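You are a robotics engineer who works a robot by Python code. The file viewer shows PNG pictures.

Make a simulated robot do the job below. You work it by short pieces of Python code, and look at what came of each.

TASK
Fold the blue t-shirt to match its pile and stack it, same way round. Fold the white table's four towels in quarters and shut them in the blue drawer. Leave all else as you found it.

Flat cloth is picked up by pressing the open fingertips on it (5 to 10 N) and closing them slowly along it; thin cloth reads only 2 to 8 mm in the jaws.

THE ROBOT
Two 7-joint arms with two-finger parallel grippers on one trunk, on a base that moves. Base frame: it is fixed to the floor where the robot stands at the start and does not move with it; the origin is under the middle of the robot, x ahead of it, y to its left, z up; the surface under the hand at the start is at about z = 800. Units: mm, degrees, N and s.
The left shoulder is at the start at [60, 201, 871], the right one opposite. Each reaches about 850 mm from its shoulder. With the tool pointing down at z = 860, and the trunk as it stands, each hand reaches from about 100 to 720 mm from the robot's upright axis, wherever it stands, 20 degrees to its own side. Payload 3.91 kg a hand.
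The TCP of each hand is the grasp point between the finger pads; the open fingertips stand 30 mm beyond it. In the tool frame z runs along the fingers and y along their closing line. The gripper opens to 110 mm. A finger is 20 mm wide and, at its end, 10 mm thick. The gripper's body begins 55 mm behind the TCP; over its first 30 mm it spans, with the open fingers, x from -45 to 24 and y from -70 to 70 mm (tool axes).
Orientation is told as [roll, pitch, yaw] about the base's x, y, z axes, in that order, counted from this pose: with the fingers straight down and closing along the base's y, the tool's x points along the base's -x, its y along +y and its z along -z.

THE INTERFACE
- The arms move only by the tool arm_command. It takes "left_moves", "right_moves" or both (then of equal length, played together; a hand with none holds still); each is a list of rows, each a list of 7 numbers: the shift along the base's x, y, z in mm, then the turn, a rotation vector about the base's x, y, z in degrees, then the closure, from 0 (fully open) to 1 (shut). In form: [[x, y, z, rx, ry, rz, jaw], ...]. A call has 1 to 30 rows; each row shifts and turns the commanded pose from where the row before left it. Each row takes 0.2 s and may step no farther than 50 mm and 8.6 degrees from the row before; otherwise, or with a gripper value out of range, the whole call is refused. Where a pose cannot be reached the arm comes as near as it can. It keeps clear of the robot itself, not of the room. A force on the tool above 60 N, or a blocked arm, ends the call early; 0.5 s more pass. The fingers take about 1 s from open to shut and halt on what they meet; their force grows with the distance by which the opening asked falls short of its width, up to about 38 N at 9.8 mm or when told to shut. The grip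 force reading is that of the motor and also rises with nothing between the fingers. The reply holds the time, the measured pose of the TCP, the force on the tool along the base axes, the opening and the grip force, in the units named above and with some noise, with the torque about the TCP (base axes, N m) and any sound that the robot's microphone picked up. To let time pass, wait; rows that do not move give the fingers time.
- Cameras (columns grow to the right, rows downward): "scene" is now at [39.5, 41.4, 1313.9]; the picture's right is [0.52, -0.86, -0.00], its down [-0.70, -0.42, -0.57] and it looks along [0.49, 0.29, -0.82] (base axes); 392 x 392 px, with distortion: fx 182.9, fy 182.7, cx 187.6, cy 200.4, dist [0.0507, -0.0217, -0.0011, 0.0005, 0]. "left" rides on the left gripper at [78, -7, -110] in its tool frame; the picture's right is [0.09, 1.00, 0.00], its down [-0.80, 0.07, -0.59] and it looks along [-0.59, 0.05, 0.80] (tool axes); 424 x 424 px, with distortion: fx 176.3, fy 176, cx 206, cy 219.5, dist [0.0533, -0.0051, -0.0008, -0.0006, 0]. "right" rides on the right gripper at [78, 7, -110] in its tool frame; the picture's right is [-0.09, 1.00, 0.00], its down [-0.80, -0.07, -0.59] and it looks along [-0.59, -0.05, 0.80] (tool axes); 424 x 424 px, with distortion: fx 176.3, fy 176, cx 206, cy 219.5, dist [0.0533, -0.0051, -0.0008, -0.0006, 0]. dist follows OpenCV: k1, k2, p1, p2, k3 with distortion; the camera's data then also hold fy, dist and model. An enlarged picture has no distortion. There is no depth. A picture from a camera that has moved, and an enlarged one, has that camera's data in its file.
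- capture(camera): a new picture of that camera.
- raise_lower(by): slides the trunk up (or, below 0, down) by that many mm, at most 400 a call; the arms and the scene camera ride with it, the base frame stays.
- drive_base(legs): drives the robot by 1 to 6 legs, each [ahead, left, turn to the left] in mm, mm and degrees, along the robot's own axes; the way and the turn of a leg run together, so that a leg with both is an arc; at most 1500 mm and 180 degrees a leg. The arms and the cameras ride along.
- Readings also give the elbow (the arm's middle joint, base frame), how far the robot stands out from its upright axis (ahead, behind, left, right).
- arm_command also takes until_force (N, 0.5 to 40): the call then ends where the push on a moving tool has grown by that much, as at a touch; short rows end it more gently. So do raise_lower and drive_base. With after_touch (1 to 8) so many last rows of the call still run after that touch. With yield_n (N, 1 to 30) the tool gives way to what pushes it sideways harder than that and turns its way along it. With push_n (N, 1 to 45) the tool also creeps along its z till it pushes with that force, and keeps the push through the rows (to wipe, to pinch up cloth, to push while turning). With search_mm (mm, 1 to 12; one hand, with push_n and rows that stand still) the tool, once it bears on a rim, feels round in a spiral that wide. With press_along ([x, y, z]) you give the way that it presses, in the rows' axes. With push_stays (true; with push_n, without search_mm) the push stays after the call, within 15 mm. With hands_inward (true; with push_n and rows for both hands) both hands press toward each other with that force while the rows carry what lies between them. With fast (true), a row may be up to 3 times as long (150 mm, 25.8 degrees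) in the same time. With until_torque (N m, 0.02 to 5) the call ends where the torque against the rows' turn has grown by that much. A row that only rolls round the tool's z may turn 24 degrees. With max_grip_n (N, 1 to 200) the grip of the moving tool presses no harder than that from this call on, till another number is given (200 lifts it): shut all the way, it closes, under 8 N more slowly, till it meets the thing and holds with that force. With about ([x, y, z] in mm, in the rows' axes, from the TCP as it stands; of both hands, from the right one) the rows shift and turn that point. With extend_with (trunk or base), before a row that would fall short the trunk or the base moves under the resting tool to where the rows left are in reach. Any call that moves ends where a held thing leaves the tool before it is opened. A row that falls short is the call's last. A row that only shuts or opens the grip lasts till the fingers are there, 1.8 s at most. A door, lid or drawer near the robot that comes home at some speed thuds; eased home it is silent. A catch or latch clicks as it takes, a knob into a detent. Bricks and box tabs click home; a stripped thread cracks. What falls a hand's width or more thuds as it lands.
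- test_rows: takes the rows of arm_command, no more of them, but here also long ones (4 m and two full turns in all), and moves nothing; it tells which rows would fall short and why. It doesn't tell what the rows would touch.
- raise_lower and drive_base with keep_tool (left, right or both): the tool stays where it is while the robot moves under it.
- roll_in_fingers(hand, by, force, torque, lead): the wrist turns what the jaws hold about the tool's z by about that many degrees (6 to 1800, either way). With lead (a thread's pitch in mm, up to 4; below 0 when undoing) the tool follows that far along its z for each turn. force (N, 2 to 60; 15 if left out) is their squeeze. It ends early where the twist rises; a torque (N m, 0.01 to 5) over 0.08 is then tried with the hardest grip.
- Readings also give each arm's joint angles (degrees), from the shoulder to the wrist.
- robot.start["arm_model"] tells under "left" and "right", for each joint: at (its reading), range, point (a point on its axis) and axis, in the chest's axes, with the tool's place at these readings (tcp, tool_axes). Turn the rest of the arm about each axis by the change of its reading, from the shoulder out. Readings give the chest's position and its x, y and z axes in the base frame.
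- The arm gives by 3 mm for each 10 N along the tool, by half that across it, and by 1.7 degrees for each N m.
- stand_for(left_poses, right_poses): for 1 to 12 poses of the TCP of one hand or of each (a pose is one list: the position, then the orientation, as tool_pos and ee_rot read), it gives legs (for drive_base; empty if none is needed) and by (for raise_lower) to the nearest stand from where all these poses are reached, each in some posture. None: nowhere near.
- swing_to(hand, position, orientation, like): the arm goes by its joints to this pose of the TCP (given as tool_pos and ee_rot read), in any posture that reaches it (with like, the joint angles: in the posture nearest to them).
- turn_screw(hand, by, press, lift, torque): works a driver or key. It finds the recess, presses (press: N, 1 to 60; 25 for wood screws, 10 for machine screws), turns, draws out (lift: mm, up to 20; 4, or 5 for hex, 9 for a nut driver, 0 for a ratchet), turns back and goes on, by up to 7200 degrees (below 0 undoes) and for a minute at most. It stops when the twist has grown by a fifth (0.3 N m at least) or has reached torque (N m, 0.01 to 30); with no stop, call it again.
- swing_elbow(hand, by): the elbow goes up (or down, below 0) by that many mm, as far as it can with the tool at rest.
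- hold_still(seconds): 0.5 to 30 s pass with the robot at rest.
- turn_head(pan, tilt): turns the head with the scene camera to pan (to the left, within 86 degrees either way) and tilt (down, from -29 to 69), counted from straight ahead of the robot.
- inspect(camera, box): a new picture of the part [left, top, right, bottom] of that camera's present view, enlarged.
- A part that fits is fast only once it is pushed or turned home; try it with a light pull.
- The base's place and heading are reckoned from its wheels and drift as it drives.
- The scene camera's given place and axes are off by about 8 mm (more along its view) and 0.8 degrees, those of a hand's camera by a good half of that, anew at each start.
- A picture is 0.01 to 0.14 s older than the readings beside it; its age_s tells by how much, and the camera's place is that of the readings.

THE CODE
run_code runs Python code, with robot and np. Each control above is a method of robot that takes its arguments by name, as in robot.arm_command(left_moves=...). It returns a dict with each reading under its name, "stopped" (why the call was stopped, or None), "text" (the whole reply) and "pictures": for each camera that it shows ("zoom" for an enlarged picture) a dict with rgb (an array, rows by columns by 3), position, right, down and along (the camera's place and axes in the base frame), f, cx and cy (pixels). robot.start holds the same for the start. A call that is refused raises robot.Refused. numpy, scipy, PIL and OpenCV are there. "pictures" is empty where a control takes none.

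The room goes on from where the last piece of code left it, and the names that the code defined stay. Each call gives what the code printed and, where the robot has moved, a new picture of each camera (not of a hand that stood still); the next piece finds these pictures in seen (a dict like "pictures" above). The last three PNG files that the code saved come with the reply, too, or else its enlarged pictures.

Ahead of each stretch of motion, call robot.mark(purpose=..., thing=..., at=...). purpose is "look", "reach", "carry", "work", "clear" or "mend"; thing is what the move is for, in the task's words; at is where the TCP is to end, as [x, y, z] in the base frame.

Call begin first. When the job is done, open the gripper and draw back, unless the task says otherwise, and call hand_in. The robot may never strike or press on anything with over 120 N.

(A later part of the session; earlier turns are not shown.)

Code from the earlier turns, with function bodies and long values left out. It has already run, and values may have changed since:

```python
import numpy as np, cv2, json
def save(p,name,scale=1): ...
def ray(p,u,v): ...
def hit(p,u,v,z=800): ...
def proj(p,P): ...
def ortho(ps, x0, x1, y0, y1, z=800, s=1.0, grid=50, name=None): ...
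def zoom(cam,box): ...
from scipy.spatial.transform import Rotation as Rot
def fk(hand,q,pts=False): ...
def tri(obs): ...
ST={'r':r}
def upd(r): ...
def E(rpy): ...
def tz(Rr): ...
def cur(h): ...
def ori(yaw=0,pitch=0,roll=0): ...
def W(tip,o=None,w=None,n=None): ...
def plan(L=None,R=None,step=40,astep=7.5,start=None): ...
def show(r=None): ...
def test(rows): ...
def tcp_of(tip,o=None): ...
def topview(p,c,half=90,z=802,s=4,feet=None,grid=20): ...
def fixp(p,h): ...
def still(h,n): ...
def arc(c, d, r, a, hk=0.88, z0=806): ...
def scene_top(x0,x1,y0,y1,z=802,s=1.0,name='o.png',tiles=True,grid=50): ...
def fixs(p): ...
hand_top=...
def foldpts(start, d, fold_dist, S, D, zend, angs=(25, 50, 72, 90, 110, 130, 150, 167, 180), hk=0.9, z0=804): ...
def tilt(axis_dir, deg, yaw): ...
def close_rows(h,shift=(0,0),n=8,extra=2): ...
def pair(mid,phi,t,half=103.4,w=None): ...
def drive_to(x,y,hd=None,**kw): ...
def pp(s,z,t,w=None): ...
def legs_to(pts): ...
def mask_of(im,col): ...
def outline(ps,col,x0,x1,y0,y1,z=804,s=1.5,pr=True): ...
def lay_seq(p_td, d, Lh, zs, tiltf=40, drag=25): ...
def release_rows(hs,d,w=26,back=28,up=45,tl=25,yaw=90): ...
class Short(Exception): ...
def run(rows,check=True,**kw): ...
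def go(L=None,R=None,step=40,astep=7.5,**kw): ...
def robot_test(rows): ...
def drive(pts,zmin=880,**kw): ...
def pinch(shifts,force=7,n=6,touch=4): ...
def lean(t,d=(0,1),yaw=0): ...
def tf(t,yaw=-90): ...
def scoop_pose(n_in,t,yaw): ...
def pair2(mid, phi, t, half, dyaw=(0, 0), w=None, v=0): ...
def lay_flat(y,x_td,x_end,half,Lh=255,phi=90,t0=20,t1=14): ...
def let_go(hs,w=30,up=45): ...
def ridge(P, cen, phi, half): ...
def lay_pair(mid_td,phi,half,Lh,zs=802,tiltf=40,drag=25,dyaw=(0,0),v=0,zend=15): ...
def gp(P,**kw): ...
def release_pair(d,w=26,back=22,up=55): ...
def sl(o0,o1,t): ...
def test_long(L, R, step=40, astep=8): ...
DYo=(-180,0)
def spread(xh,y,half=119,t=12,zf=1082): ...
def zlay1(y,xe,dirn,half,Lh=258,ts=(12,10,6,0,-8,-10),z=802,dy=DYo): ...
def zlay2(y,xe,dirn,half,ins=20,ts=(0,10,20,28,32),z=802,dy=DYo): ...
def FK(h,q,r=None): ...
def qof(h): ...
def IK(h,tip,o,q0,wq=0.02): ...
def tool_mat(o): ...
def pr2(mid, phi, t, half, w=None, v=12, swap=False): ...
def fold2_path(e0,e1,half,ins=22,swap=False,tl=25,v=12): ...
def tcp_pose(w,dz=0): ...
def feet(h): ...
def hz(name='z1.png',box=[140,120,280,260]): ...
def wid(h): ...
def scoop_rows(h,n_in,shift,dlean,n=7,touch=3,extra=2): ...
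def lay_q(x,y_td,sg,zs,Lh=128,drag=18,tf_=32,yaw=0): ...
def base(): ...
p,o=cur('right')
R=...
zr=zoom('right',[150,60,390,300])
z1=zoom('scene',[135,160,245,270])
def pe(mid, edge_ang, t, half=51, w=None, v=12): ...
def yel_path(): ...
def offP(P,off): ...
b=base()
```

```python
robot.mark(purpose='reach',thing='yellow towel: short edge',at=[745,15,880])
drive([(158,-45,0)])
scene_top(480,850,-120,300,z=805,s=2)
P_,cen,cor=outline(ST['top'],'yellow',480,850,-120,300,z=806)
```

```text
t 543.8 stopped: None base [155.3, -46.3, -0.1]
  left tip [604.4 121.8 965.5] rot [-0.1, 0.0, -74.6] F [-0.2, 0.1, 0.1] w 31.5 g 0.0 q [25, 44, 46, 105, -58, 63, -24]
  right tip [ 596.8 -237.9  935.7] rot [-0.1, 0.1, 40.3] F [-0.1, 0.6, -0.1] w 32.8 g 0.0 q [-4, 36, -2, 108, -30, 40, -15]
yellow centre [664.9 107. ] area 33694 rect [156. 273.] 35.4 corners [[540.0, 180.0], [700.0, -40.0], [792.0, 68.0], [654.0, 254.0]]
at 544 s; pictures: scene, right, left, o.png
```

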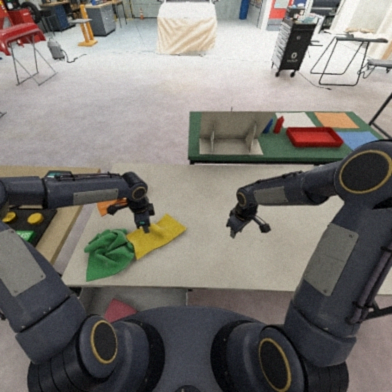

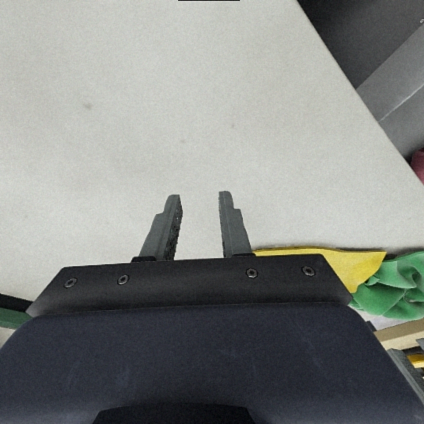

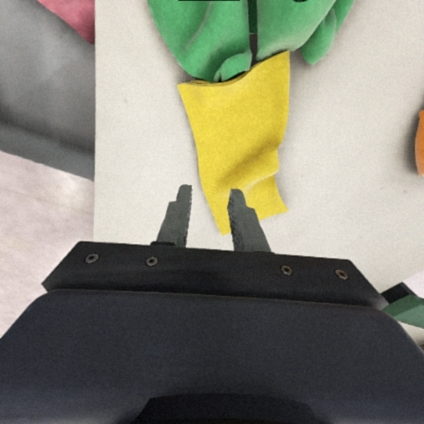

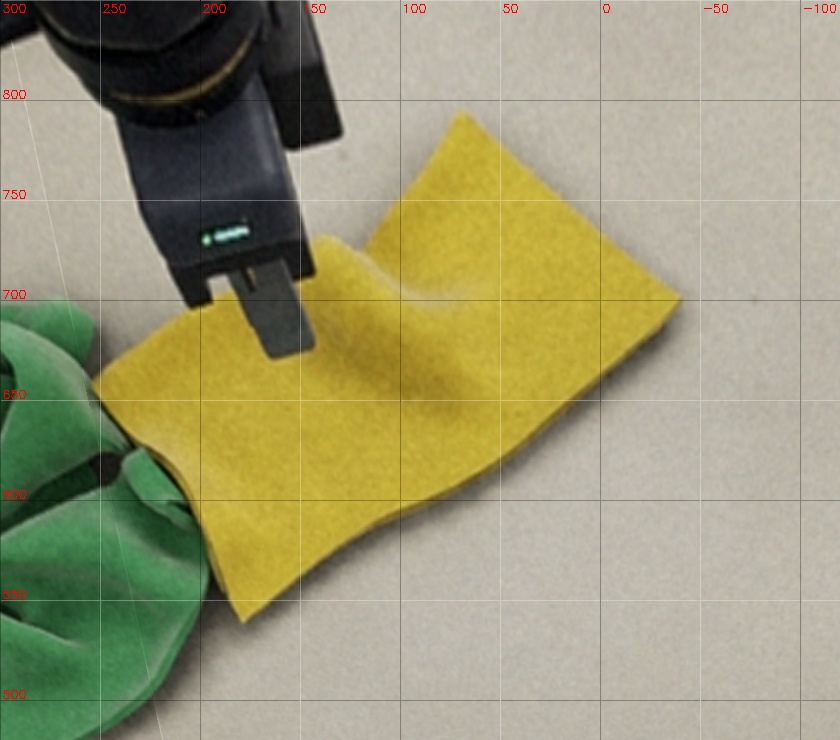

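```python
c0=np.array([747.,16.]);ang=49.5;n0=np.array([-np.sin(np.radians(ang)),np.cos(np.radians(ang))])
A=pe((*(c0+n0*5),835),ang,-6,w=30)
B=pe((*(c0+n0*5),870),ang,-6,w=30)
go([W(B[0]['tip']+[-25,15,15],sl(cur('left')[1],A[0]['o'],.8),30),A[0]],[W(B[1]['tip']+[-25,-40,5],sl(cur('right')[1],A[1]['o'],.8),30),A[1]],step=40,astep=7.5)
fl=[(*A[0]['tip'][:2],ang,30)];fr=[(*A[1]['tip'][:2],ang,30)]
hand_top((770,55),(715,-15),half=60,z=806,s=5,fl=fl,fr=fr)
hz('z1.png',[130,110,290,270])
```

```text
t 546.1 stopped: None base [155.3, -46.5, -0.1]
  left tip [777.5  56.9 835.2] rot [-6.3, -11.9, -129.2] F [-0.2, -0.8, 0.0] w 31.5 g 0.1 q [8, 88, 46, 34, -60, 85, -107]
  right tip [710.5 -19.8 834.6] rot [6.4, -12.0, 48.3] F [0.1, 0.5, 0.3] w 29.8 g 0.0 q [-11, 70, 8, 75, -25, 36, -16]
at 546 s; pictures: scene, right, left, o1.png, z1.png
```

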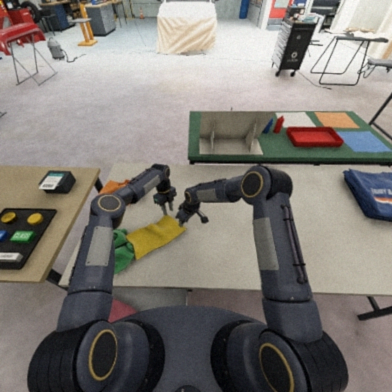

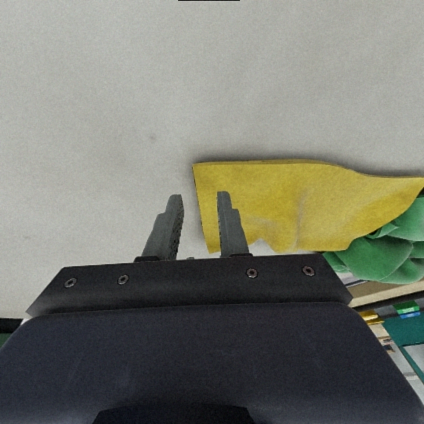

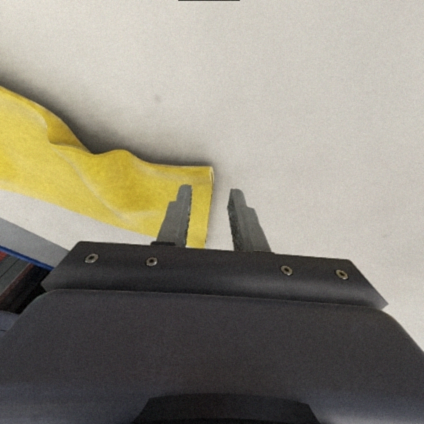

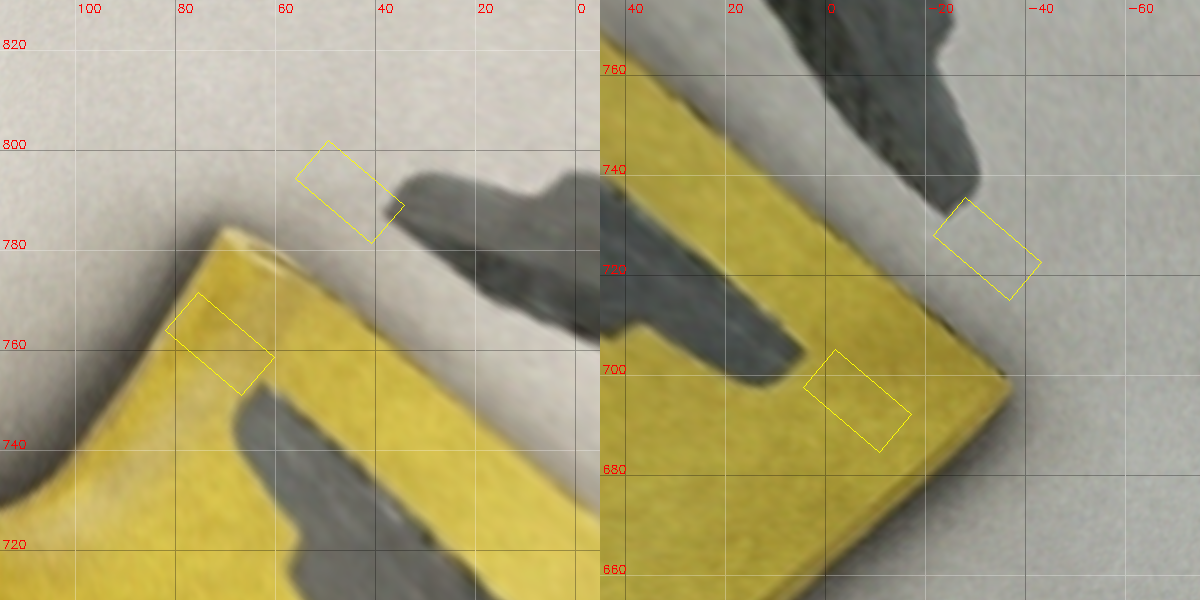

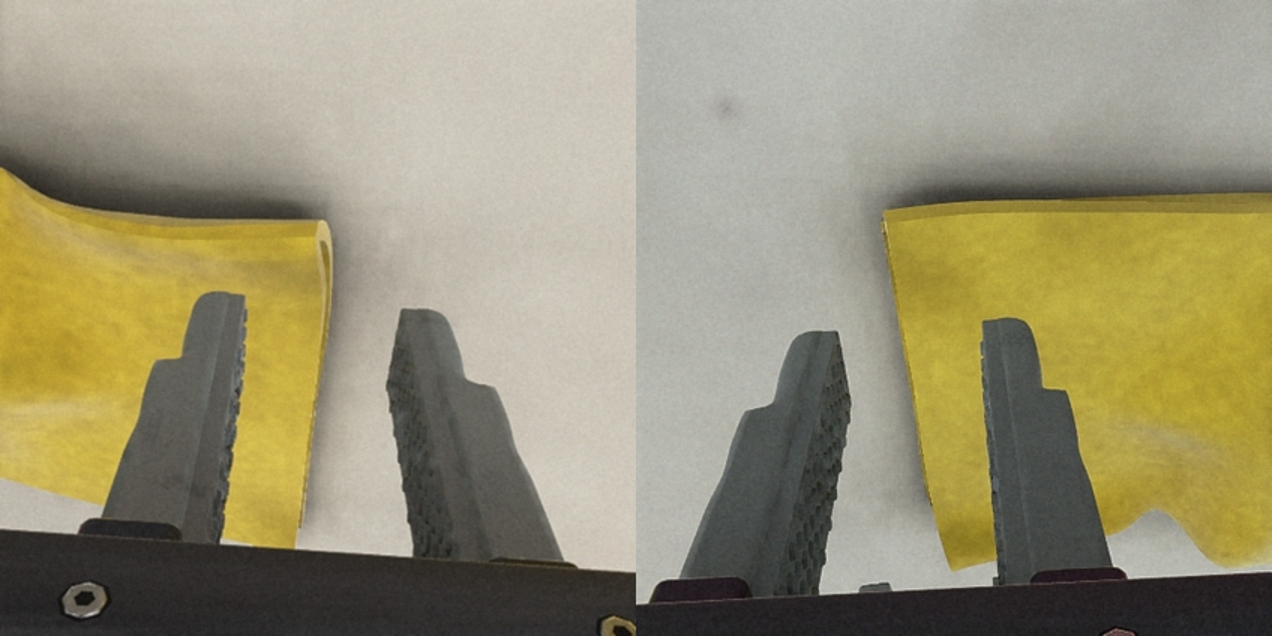

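```python
robot.mark(purpose='work',thing='yellow towel: pinch the short edge',at=[738,24,836])
ang=51;u=np.array([np.cos(np.radians(ang)),np.sin(np.radians(ang))]);n0=np.array([-u[1],u[0]])
cf=np.array([785.5,70.]);cn=np.array([698.,-37.])
A=pe((0,0,811),ang,-6,w=30)
A[0]['tip'][:2]=cf-u*18+n0*7;A[1]['tip'][:2]=cn+u*19+n0*5
print(np.linalg.norm(A[0]['tip']-A[1]['tip']))
go([A[0]],[A[1]],step=13)
r=run({'left':scoop_rows('left',n0,12,6,n=6,touch=4,extra=1),'right':scoop_rows('right',n0,12,6,n=6,touch=4,extra=1)},push_n=7);show(r)
hz('z0.png')
if min(wid('left'),wid('right'))>1:
    robot.mark(purpose='work',thing='yellow towel: draw it straight',at=[738,20,860])
    go([W(cur('left')[0]+[2,-5,22])],[W(cur('right')[0]+[0,0,22])],step=15)
    hz('z1.png',[130,110,290,270])
```

```text
101.22898194684859
t 547.9 stopped: None base [155.3, -46.5, -0.1]
  left tip [768.9  61.5 809.9] rot [-6.4, -12.0, -127.7] F [0.2, -0.9, 0.1] w 31.5 g 0.1 q [10, 89, 44, 38, -60, 82, -105]
  right tip [706.7 -18.6 810.8] rot [6.2, -12.1, 49.5] F [0.5, -0.2, 0.2] w 29.8 g 0.1 q [-11, 73, 7, 74, -26, 34, -16]
t 550.4 stopped: None base [155.3, -46.5, -0.1]
  left tip [758.   67.2 805.4] rot [-12.0, -11.6, -126.7] F [1.3, -2.0, 6.4] w 6.2 g 4.2 q [7, 91, 43, 32, -60, 87, -106]
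  right tip [699.1 -10.8 809.8] rot [11.9, -12.2, 48.5] F [2.5, -0.1, 10.7] w 5.2 g 26.7 q [-7, 74, 12, 72, -23, 38, -20]
t 551.4 stopped: None base [155.3, -46.5, -0.1]
  left tip [759.6  63.1 824.6] rot [-12.2, -11.7, -126.7] F [-0.1, -0.8, -0.1] w 4.0 g 37.9 q [6, 89, 43, 33, -59, 88, -105]
  right tip [696.4 -10.4 827.1] rot [12.0, -11.8, 48.6] F [0.6, 0.0, 0.3] w 3.8 g 38.2 q [-8, 72, 12, 73, -23, 39, -20]
at 551 s; pictures: scene, right, left, z0.png, z1.png
```

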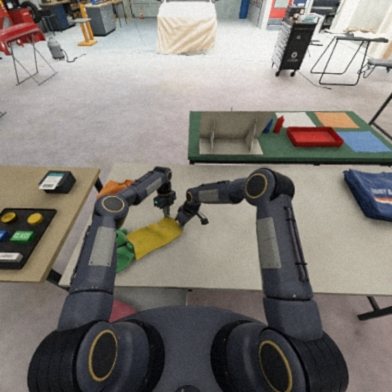

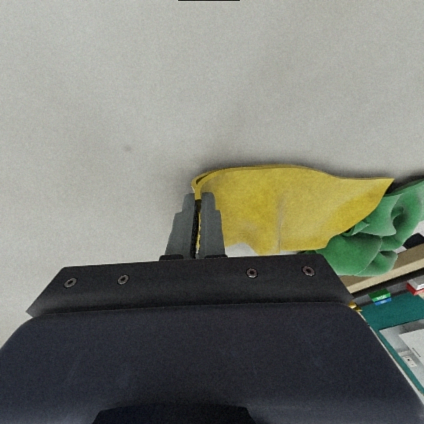

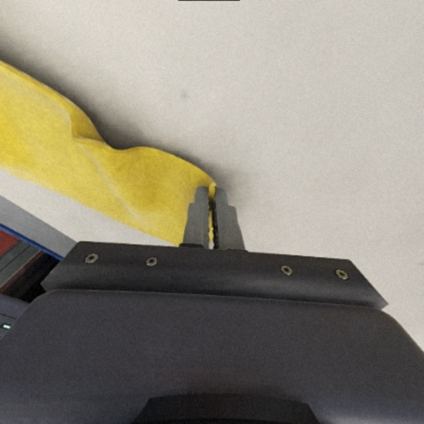

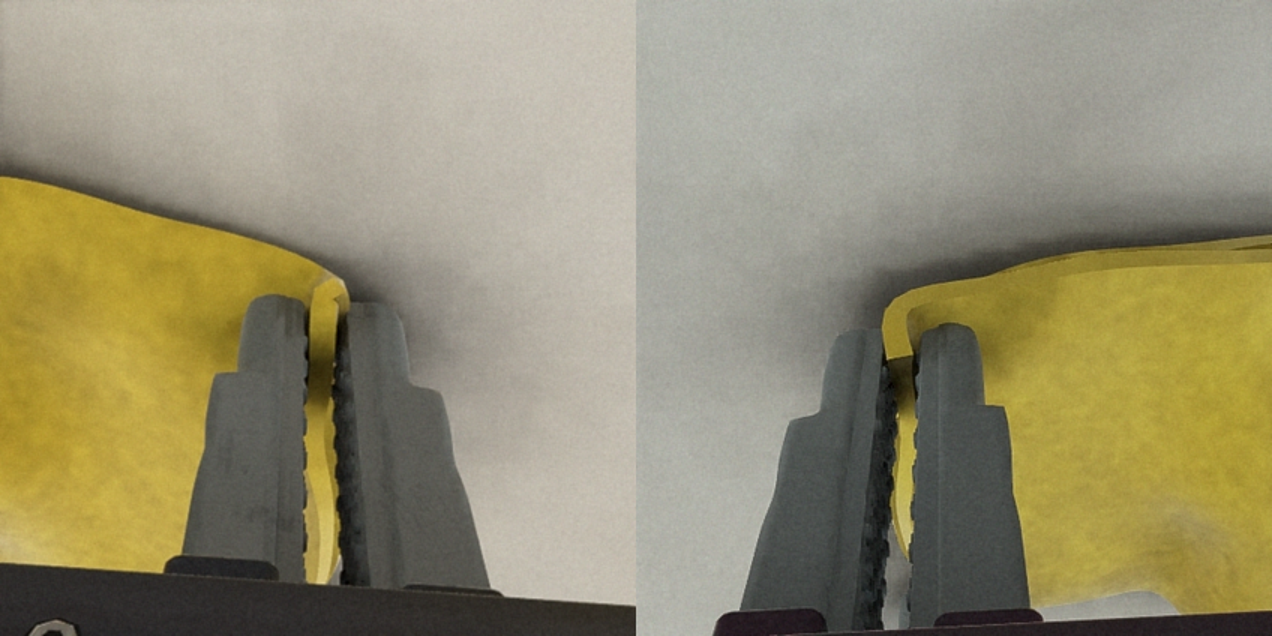

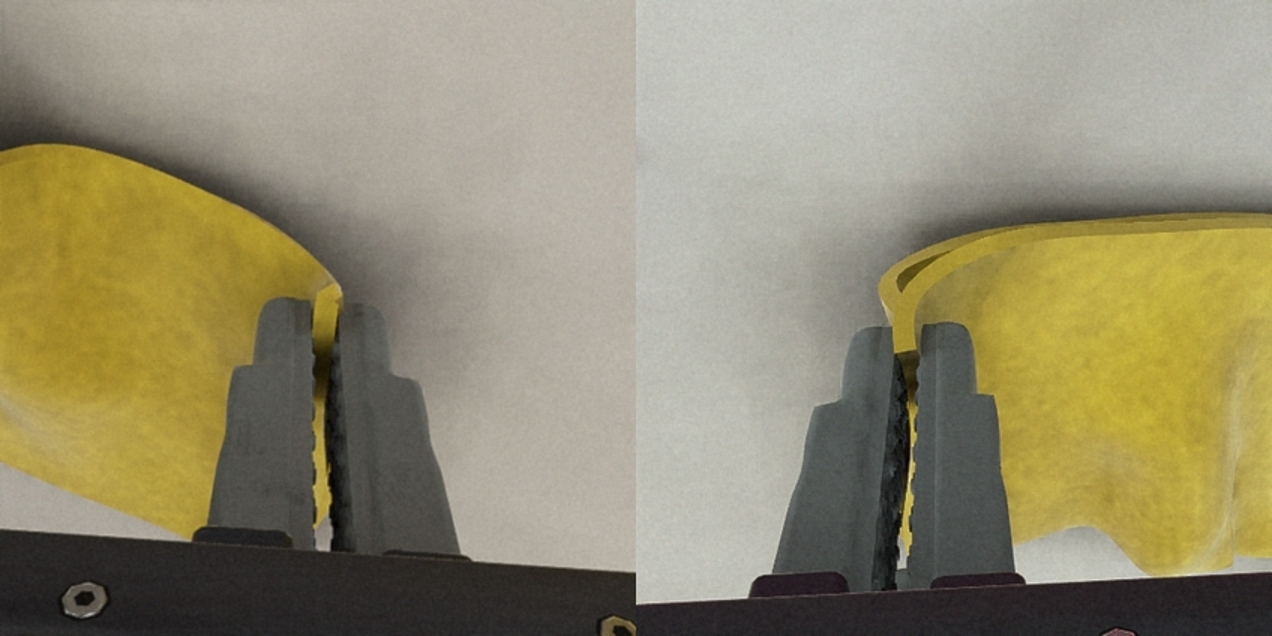

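```python
P=[pe((745,-2,828),34,-8,49),pe((732,-55,830),22,-3,49),pe((712,-105,830),13,0,49),pe((693,-145,830),7,3,49)]
gp(P,step=20,astep=5)
scene_top(520,850,-200,260,z=805,s=2)
P_,cen,cor=outline(ST['top'],'yellow',520,850,-200,260,z=806)
hand_top((680,0),(680,0),half=160,z=806,s=2)
```

```text
t 555.1 stopped: None base [155.3, -46.5, -0.1]
  left tip [ 741.3 -139.8  829.6] rot [3.4, -12.0, -173.5] F [0.1, -0.6, -0.2] w 3.8 g 38.2 q [-15, 99, 44, 20, -56, 85, -139]
  right tip [ 644.7 -151.5  830.4] rot [-2.8, -11.8, 7.7] F [0.0, -0.1, -0.3] w 3.2 g 38.7 q [-28, 61, -24, 104, -17, 12, 24]
yellow centre [672.3 -23.5] area 28243 rect [149. 265.] 7.9 corners [[590.0, 94.0], [635.0, -164.0], [756.0, -142.0], [654.0, 100.0]]
at 555 s; pictures: scene, right, left, o.png, o1.png
```

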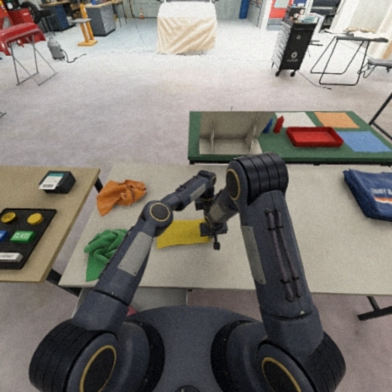

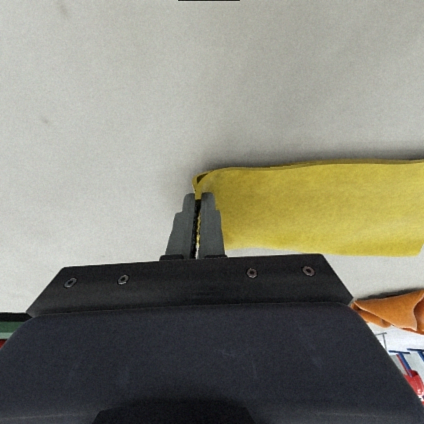

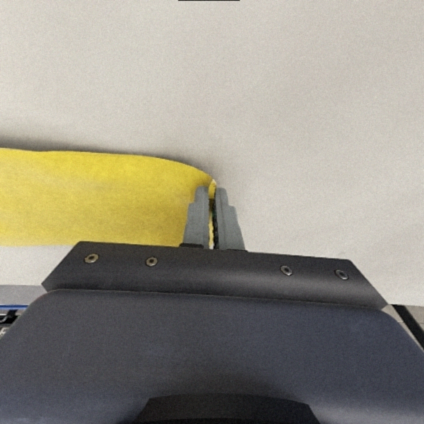

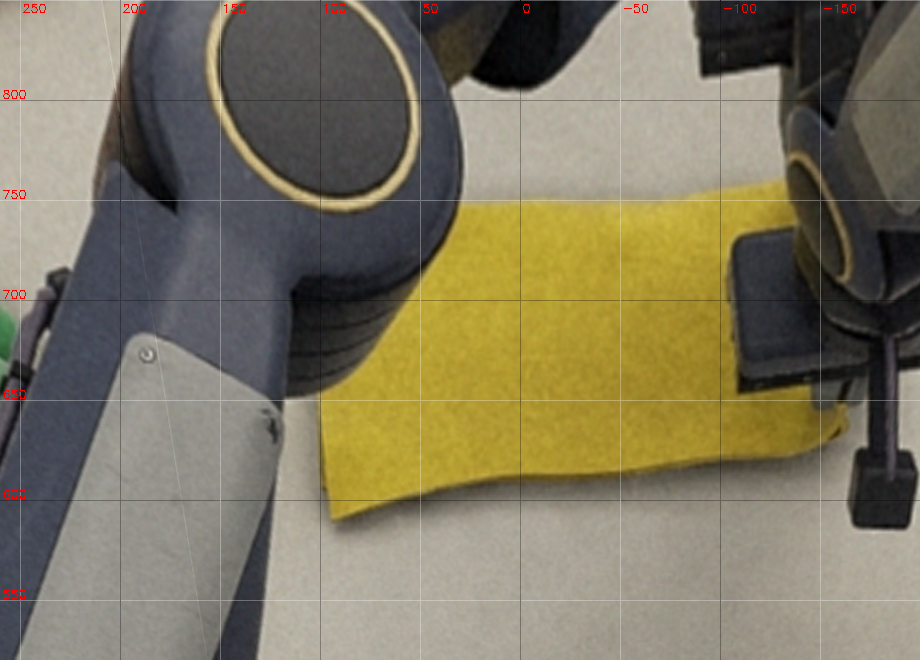

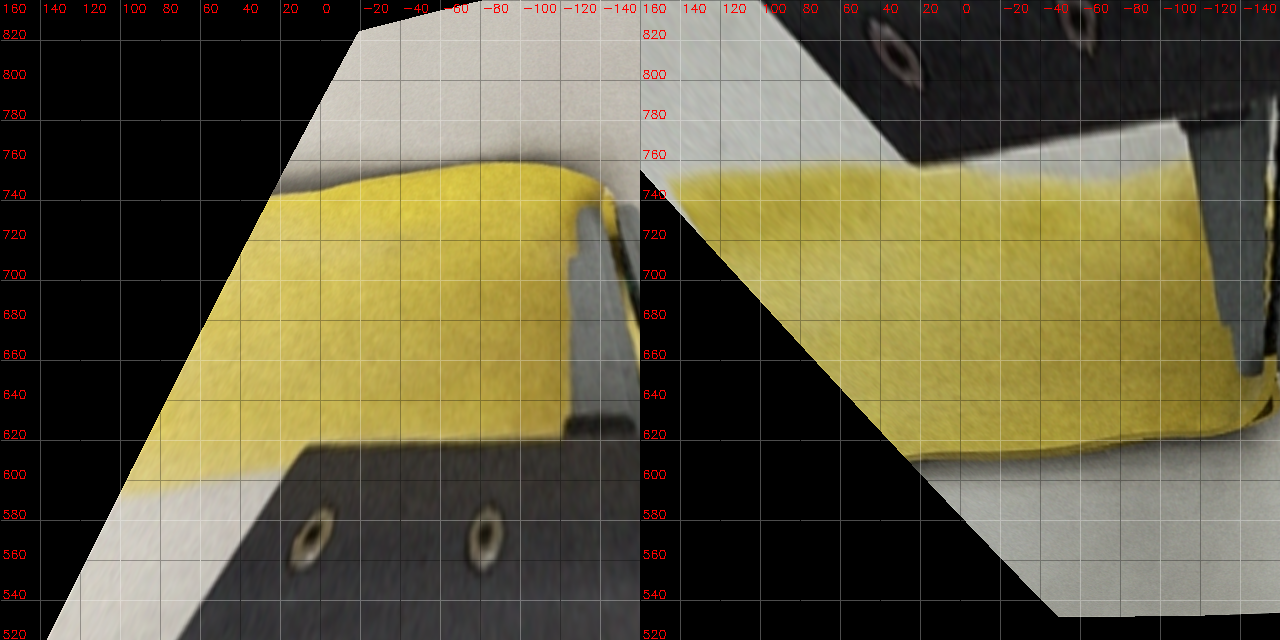

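```python
robot.mark(purpose='work',thing='yellow towel: second fold',at=[662,100,850])
E1=np.array([663.,106.]);d=np.array([-np.sin(np.radians(7.5)),np.cos(np.radians(7.5))]);e0=E1-d*280
P=[pe((*(e0+d*s),z),7.5,t,49) for s,z,t in [(47,866,4),(76,895,6),(120,912,9),(170,910,14),(215,886,20),(246,853,24)]]
gp(P,step=25,astep=6)
hand_top((690,60),(630,55),half=90,z=806,s=3.3)
hz('z1.png',[110,100,310,300])
```

```text
t 558.8 stopped: None base [155.3, -46.5, -0.1]
  left tip [715.   81.2 853.4] rot [24.3, -10.9, -177.3] F [0.0, -0.4, 0.1] w 3.8 g 38.0 q [32, 79, 56, 67, -56, 70, -150]
  right tip [618.7  67.4 853.1] rot [-24.6, -11.0, 12.2] F [0.1, -0.2, -0.7] w 3.2 g 38.2 q [-62, 84, -28, 70, -12, 52, 49]
at 559 s; pictures: scene, right, left, o1.png, z1.png
```

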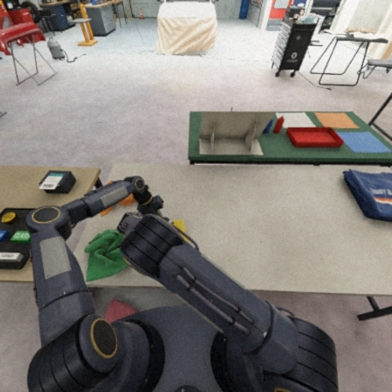

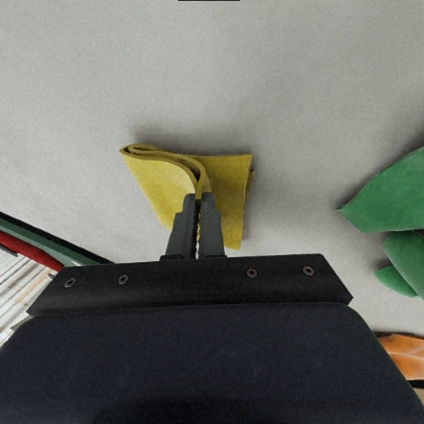

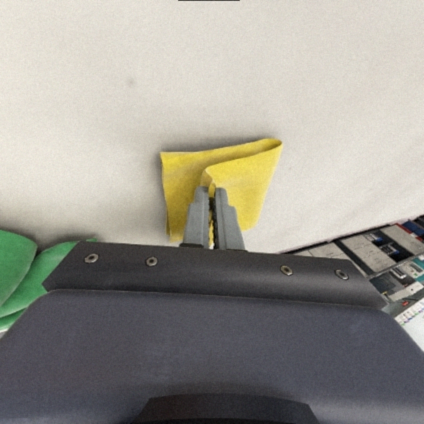

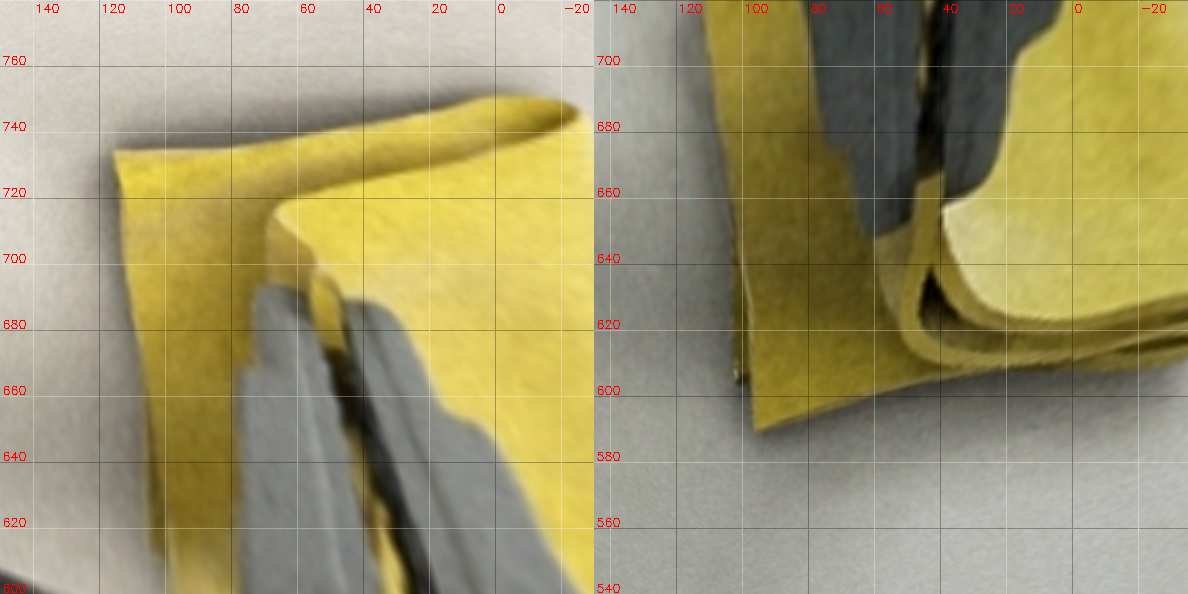

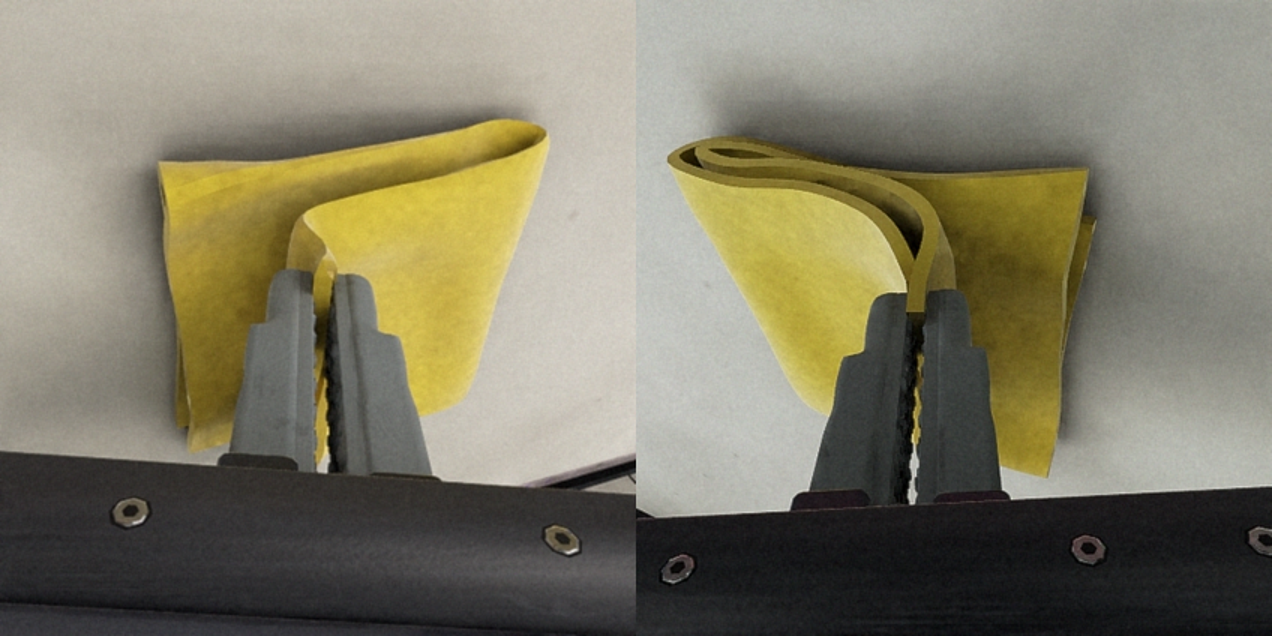

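```python
A=pe((665.5,95,824),7,27,49.3)
gp([A],step=14)
def rel2(d,up=80,back=18,w=26,spread=None):
    d3=np.array([*d,0.]);ax=np.cross([0,0,1.],d3);out={}
    pl_=cur('left')[0];pr_=cur('right')[0];u=(pl_-pr_);u[2]=0;u/=np.linalg.norm(u)
    for h,sx in (('left',1),('right',-1)):
        p,o=cur(h)
        o1=Rot.from_rotvec(-ax*np.radians(4))*o;o2=Rot.from_rotvec(-ax*np.radians(22))*o
        out[h]=[W(p+[0,0,1.2],None,16),W(p+[0,0,2.4],None,w),W(p+[0,0,3.6],None,w),W(p+d3*back+[0,0,12],o1,w,n=2),W(p+d3*(back+4)+u*sx*8+[0,0,up],o2,30)]
    return out['left'],out['right']
robot.mark(purpose='clear',thing='yellow towel',at=[662,120,930])
go(*rel2(d),step=30,astep=7)
hand_top((672,40),(668,40),half=100,z=812,s=3)
hz('z1.png',[80,60,340,320])
```

```text
t 560.6 stopped: None base [155.3, -46.5, -0.1]
  left tip [715.6  99.7 824.3] rot [27.4, -10.9, -178.6] F [-0.8, -0.5, 1.3] w 4.0 g 37.7 q [35, 82, 56, 64, -55, 70, -157]
  right tip [617.5  88.1 824.5] rot [-27.5, -11.1, 12.8] F [0.3, -0.3, -0.4] w 3.2 g 37.9 q [-62, 92, -28, 61, -12, 57, 51]
t 563.0 stopped: None base [155.3, -46.5, -0.1]
  left tip [720.9 122.8 904.2] rot [5.2, -12.5, -173.9] F [0.2, -0.6, -0.3] w 30.0 g 0.2 q [22, 71, 50, 64, -59, 83, -143]
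  right tip [606.5 108.9 904.8] rot [-5.1, -12.0, 8.0] F [0.1, -0.1, -0.7] w 30.2 g 0.1 q [-59, 70, -21, 80, -7, 41, 46]
at 563 s; pictures: scene, right, left, o1.png, z1.png
```

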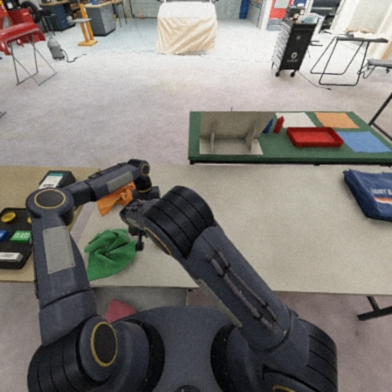

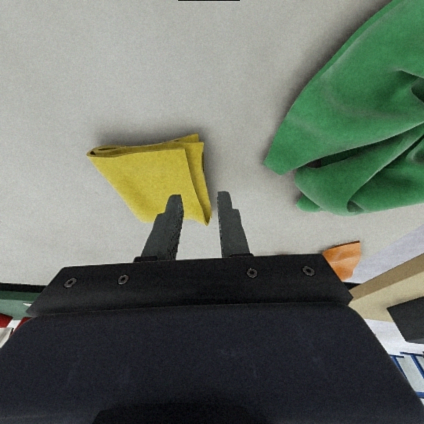

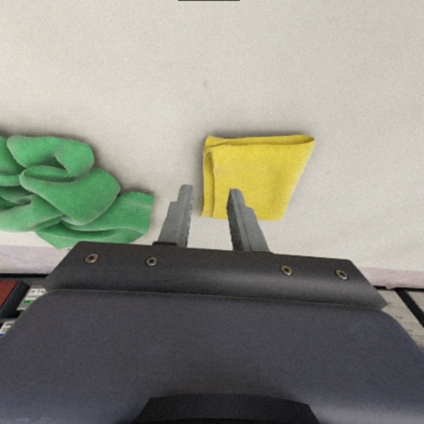

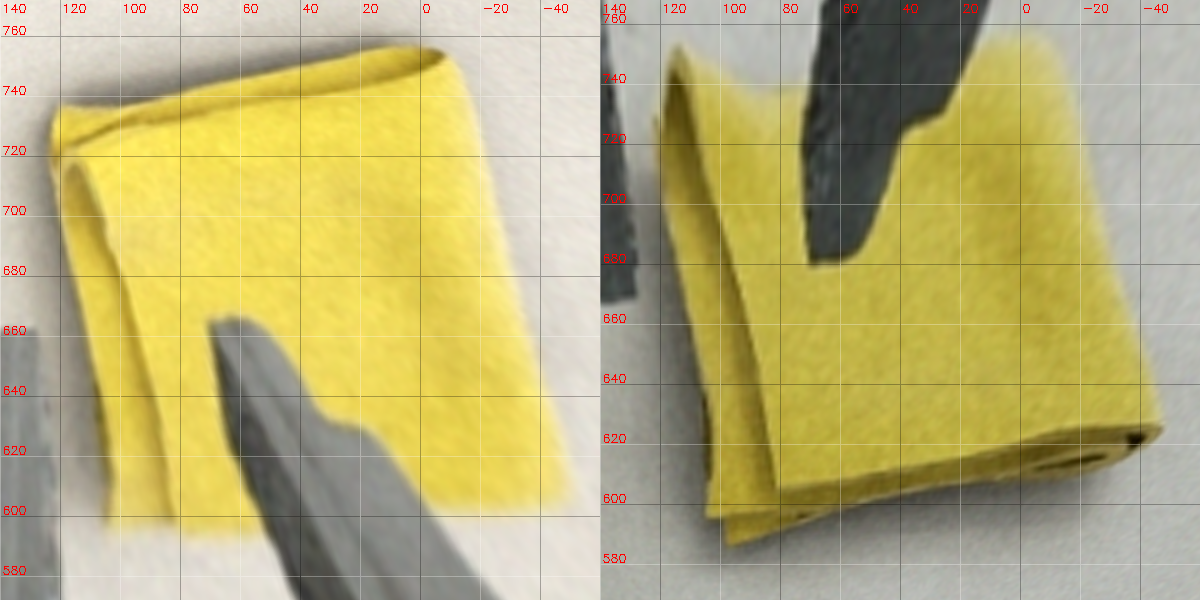

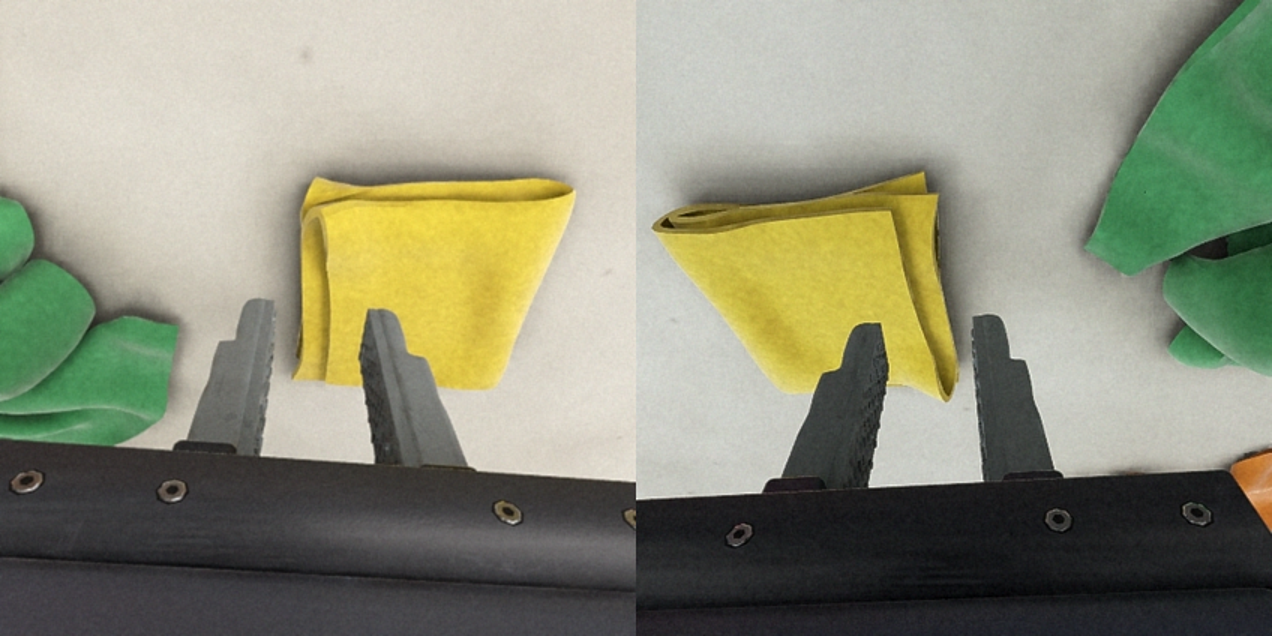

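```python
robot.mark(purpose='reach',thing='yellow towel, folded',at=[740,54,840])
nin=np.array([-0.988,-0.156]);o13=scoop_pose(nin,13,-81)
R=[W((575,-60,935),ori(15),32),W((520,-210,950),ori(25),32)]
L=[W((735,85,890),sl(cur('left')[1],o13,.65),44),W((733,53,838),o13,44)]
go(L,R,step=40,astep=8)
hand_top((700,50),None,half=100,z=812,s=3.5,fl=[(733,53,9,0)][:0]+[(733,53,99,44)])
zl=zoom('left',[90,80,330,320]);save(zl,'z1.png',2)
```

```text
t 566.6 stopped: None base [155.3, -46.5, -0.1]
  left tip [732.5  51.7 837.6] rot [-13.4, 0.2, -81.3] F [0.0, -0.7, 0.0] w 44.0 g 0.0 q [7, 79, 33, 52, -50, 77, -51]
  right tip [ 519.5 -210.1  949.4] rot [0.0, 0.0, 25.1] F [0.7, 0.1, -0.1] w 30.2 g 0.1 q [-25, 29, -20, 124, -20, 33, 0]
at 567 s; pictures: scene, right, left, o1.png, z1.png
```

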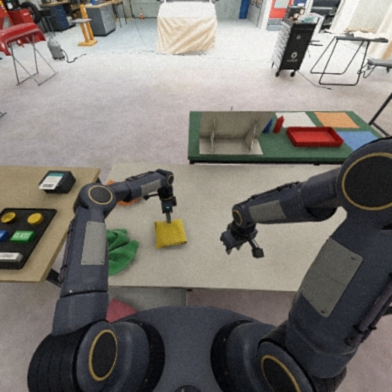

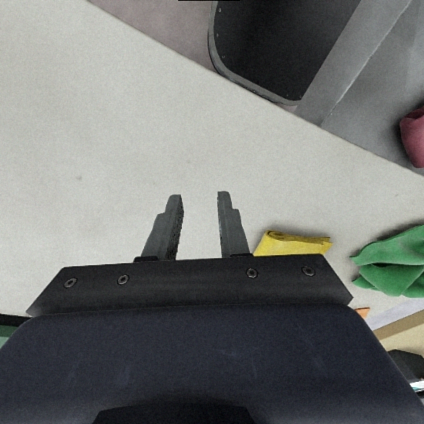

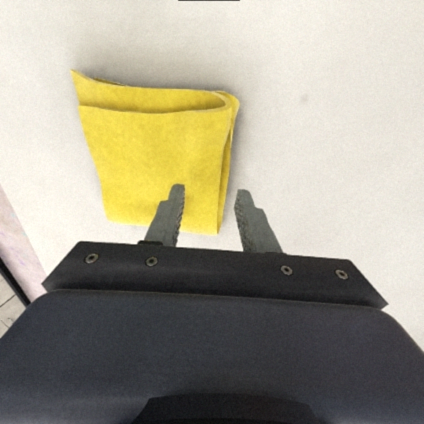

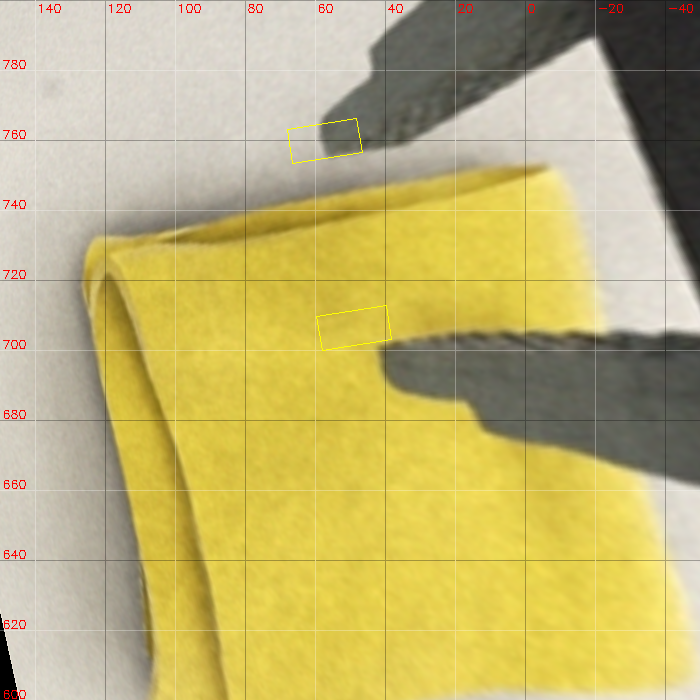

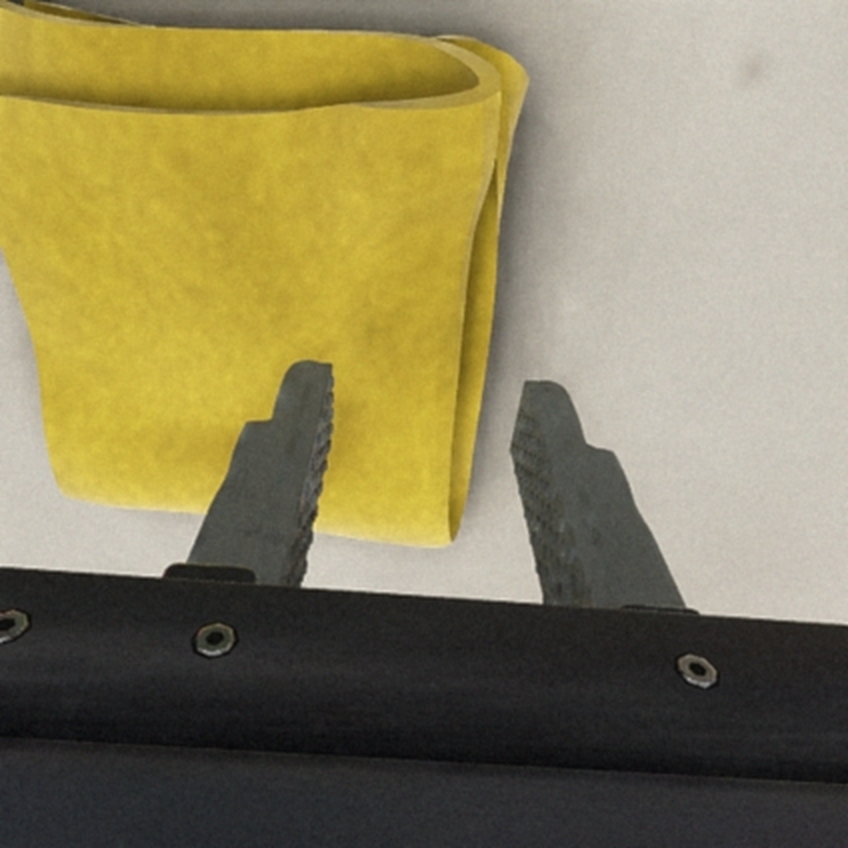

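```python
go([W((730,53,811),o13,44,n=2)],None,step=20)
r=run({'left':scoop_rows('left',nin,15,9,extra=1)},push_n=7);show(r)
zl=zoom('left',[130,110,290,270]);save(zl,'z0.png',2)
if wid('left')>3:
    robot.mark(purpose='carry',thing='yellow towel, folded',at=[715,50,875])
    go([W(cur('left')[0]+[-8,-1,35])],None,step=15)
    zl=zoom('left',[90,60,330,300]);save(zl,'z1.png',2)
    zs=zoom('scene',[135,195,205,265]);save(zs,'z2.png',2)
```

```text
t 567.5 stopped: None base [155.3, -46.5, -0.1]
  left tip [730.1  52.8 811.6] rot [-12.8, 0.1, -80.7] F [0.0, -0.5, 1.1] w 44.0 g 0.6 q [9, 82, 34, 53, -53, 74, -50]
  right tip [ 519.5 -209.9  949.4] rot [0.0, 0.0, 25.1] F [0.6, -0.1, 0.4] w 30.2 g 0.0 q [-25, 29, -20, 124, -20, 33, 0]
t 570.0 stopped: None base [155.3, -46.5, -0.1]
  left tip [715.6  51.  810.7] rot [-22.0, -0.1, -80.9] F [1.8, -1.3, 7.6] w 10.0 g 36.1 q [8, 86, 35, 43, -49, 85, -55]
  right tip [ 519.8 -210.   949. ] rot [0.0, 0.0, 25.1] F [0.8, 0.2, 0.1] w 30.2 g 0.0 q [-25, 29, -20, 124, -20, 33, 0]
t 571.0 stopped: None base [155.3, -46.5, -0.1]
  left tip [706.3  50.4 843.5] rot [-21.7, 0.0, -80.9] F [0.0, -1.3, -0.4] w 8.5 g 30.0 q [8, 81, 35, 50, -47, 85, -52]
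  right tip [ 519.7 -209.9  949.2] rot [0.0, 0.0, 25.1] F [0.7, 0.3, 0.3] w 30.2 g 0.0 q [-25, 29, -20, 124, -20, 33, 0]
at 571 s; pictures: scene, left, z0.png, z1.png, z2.png
```

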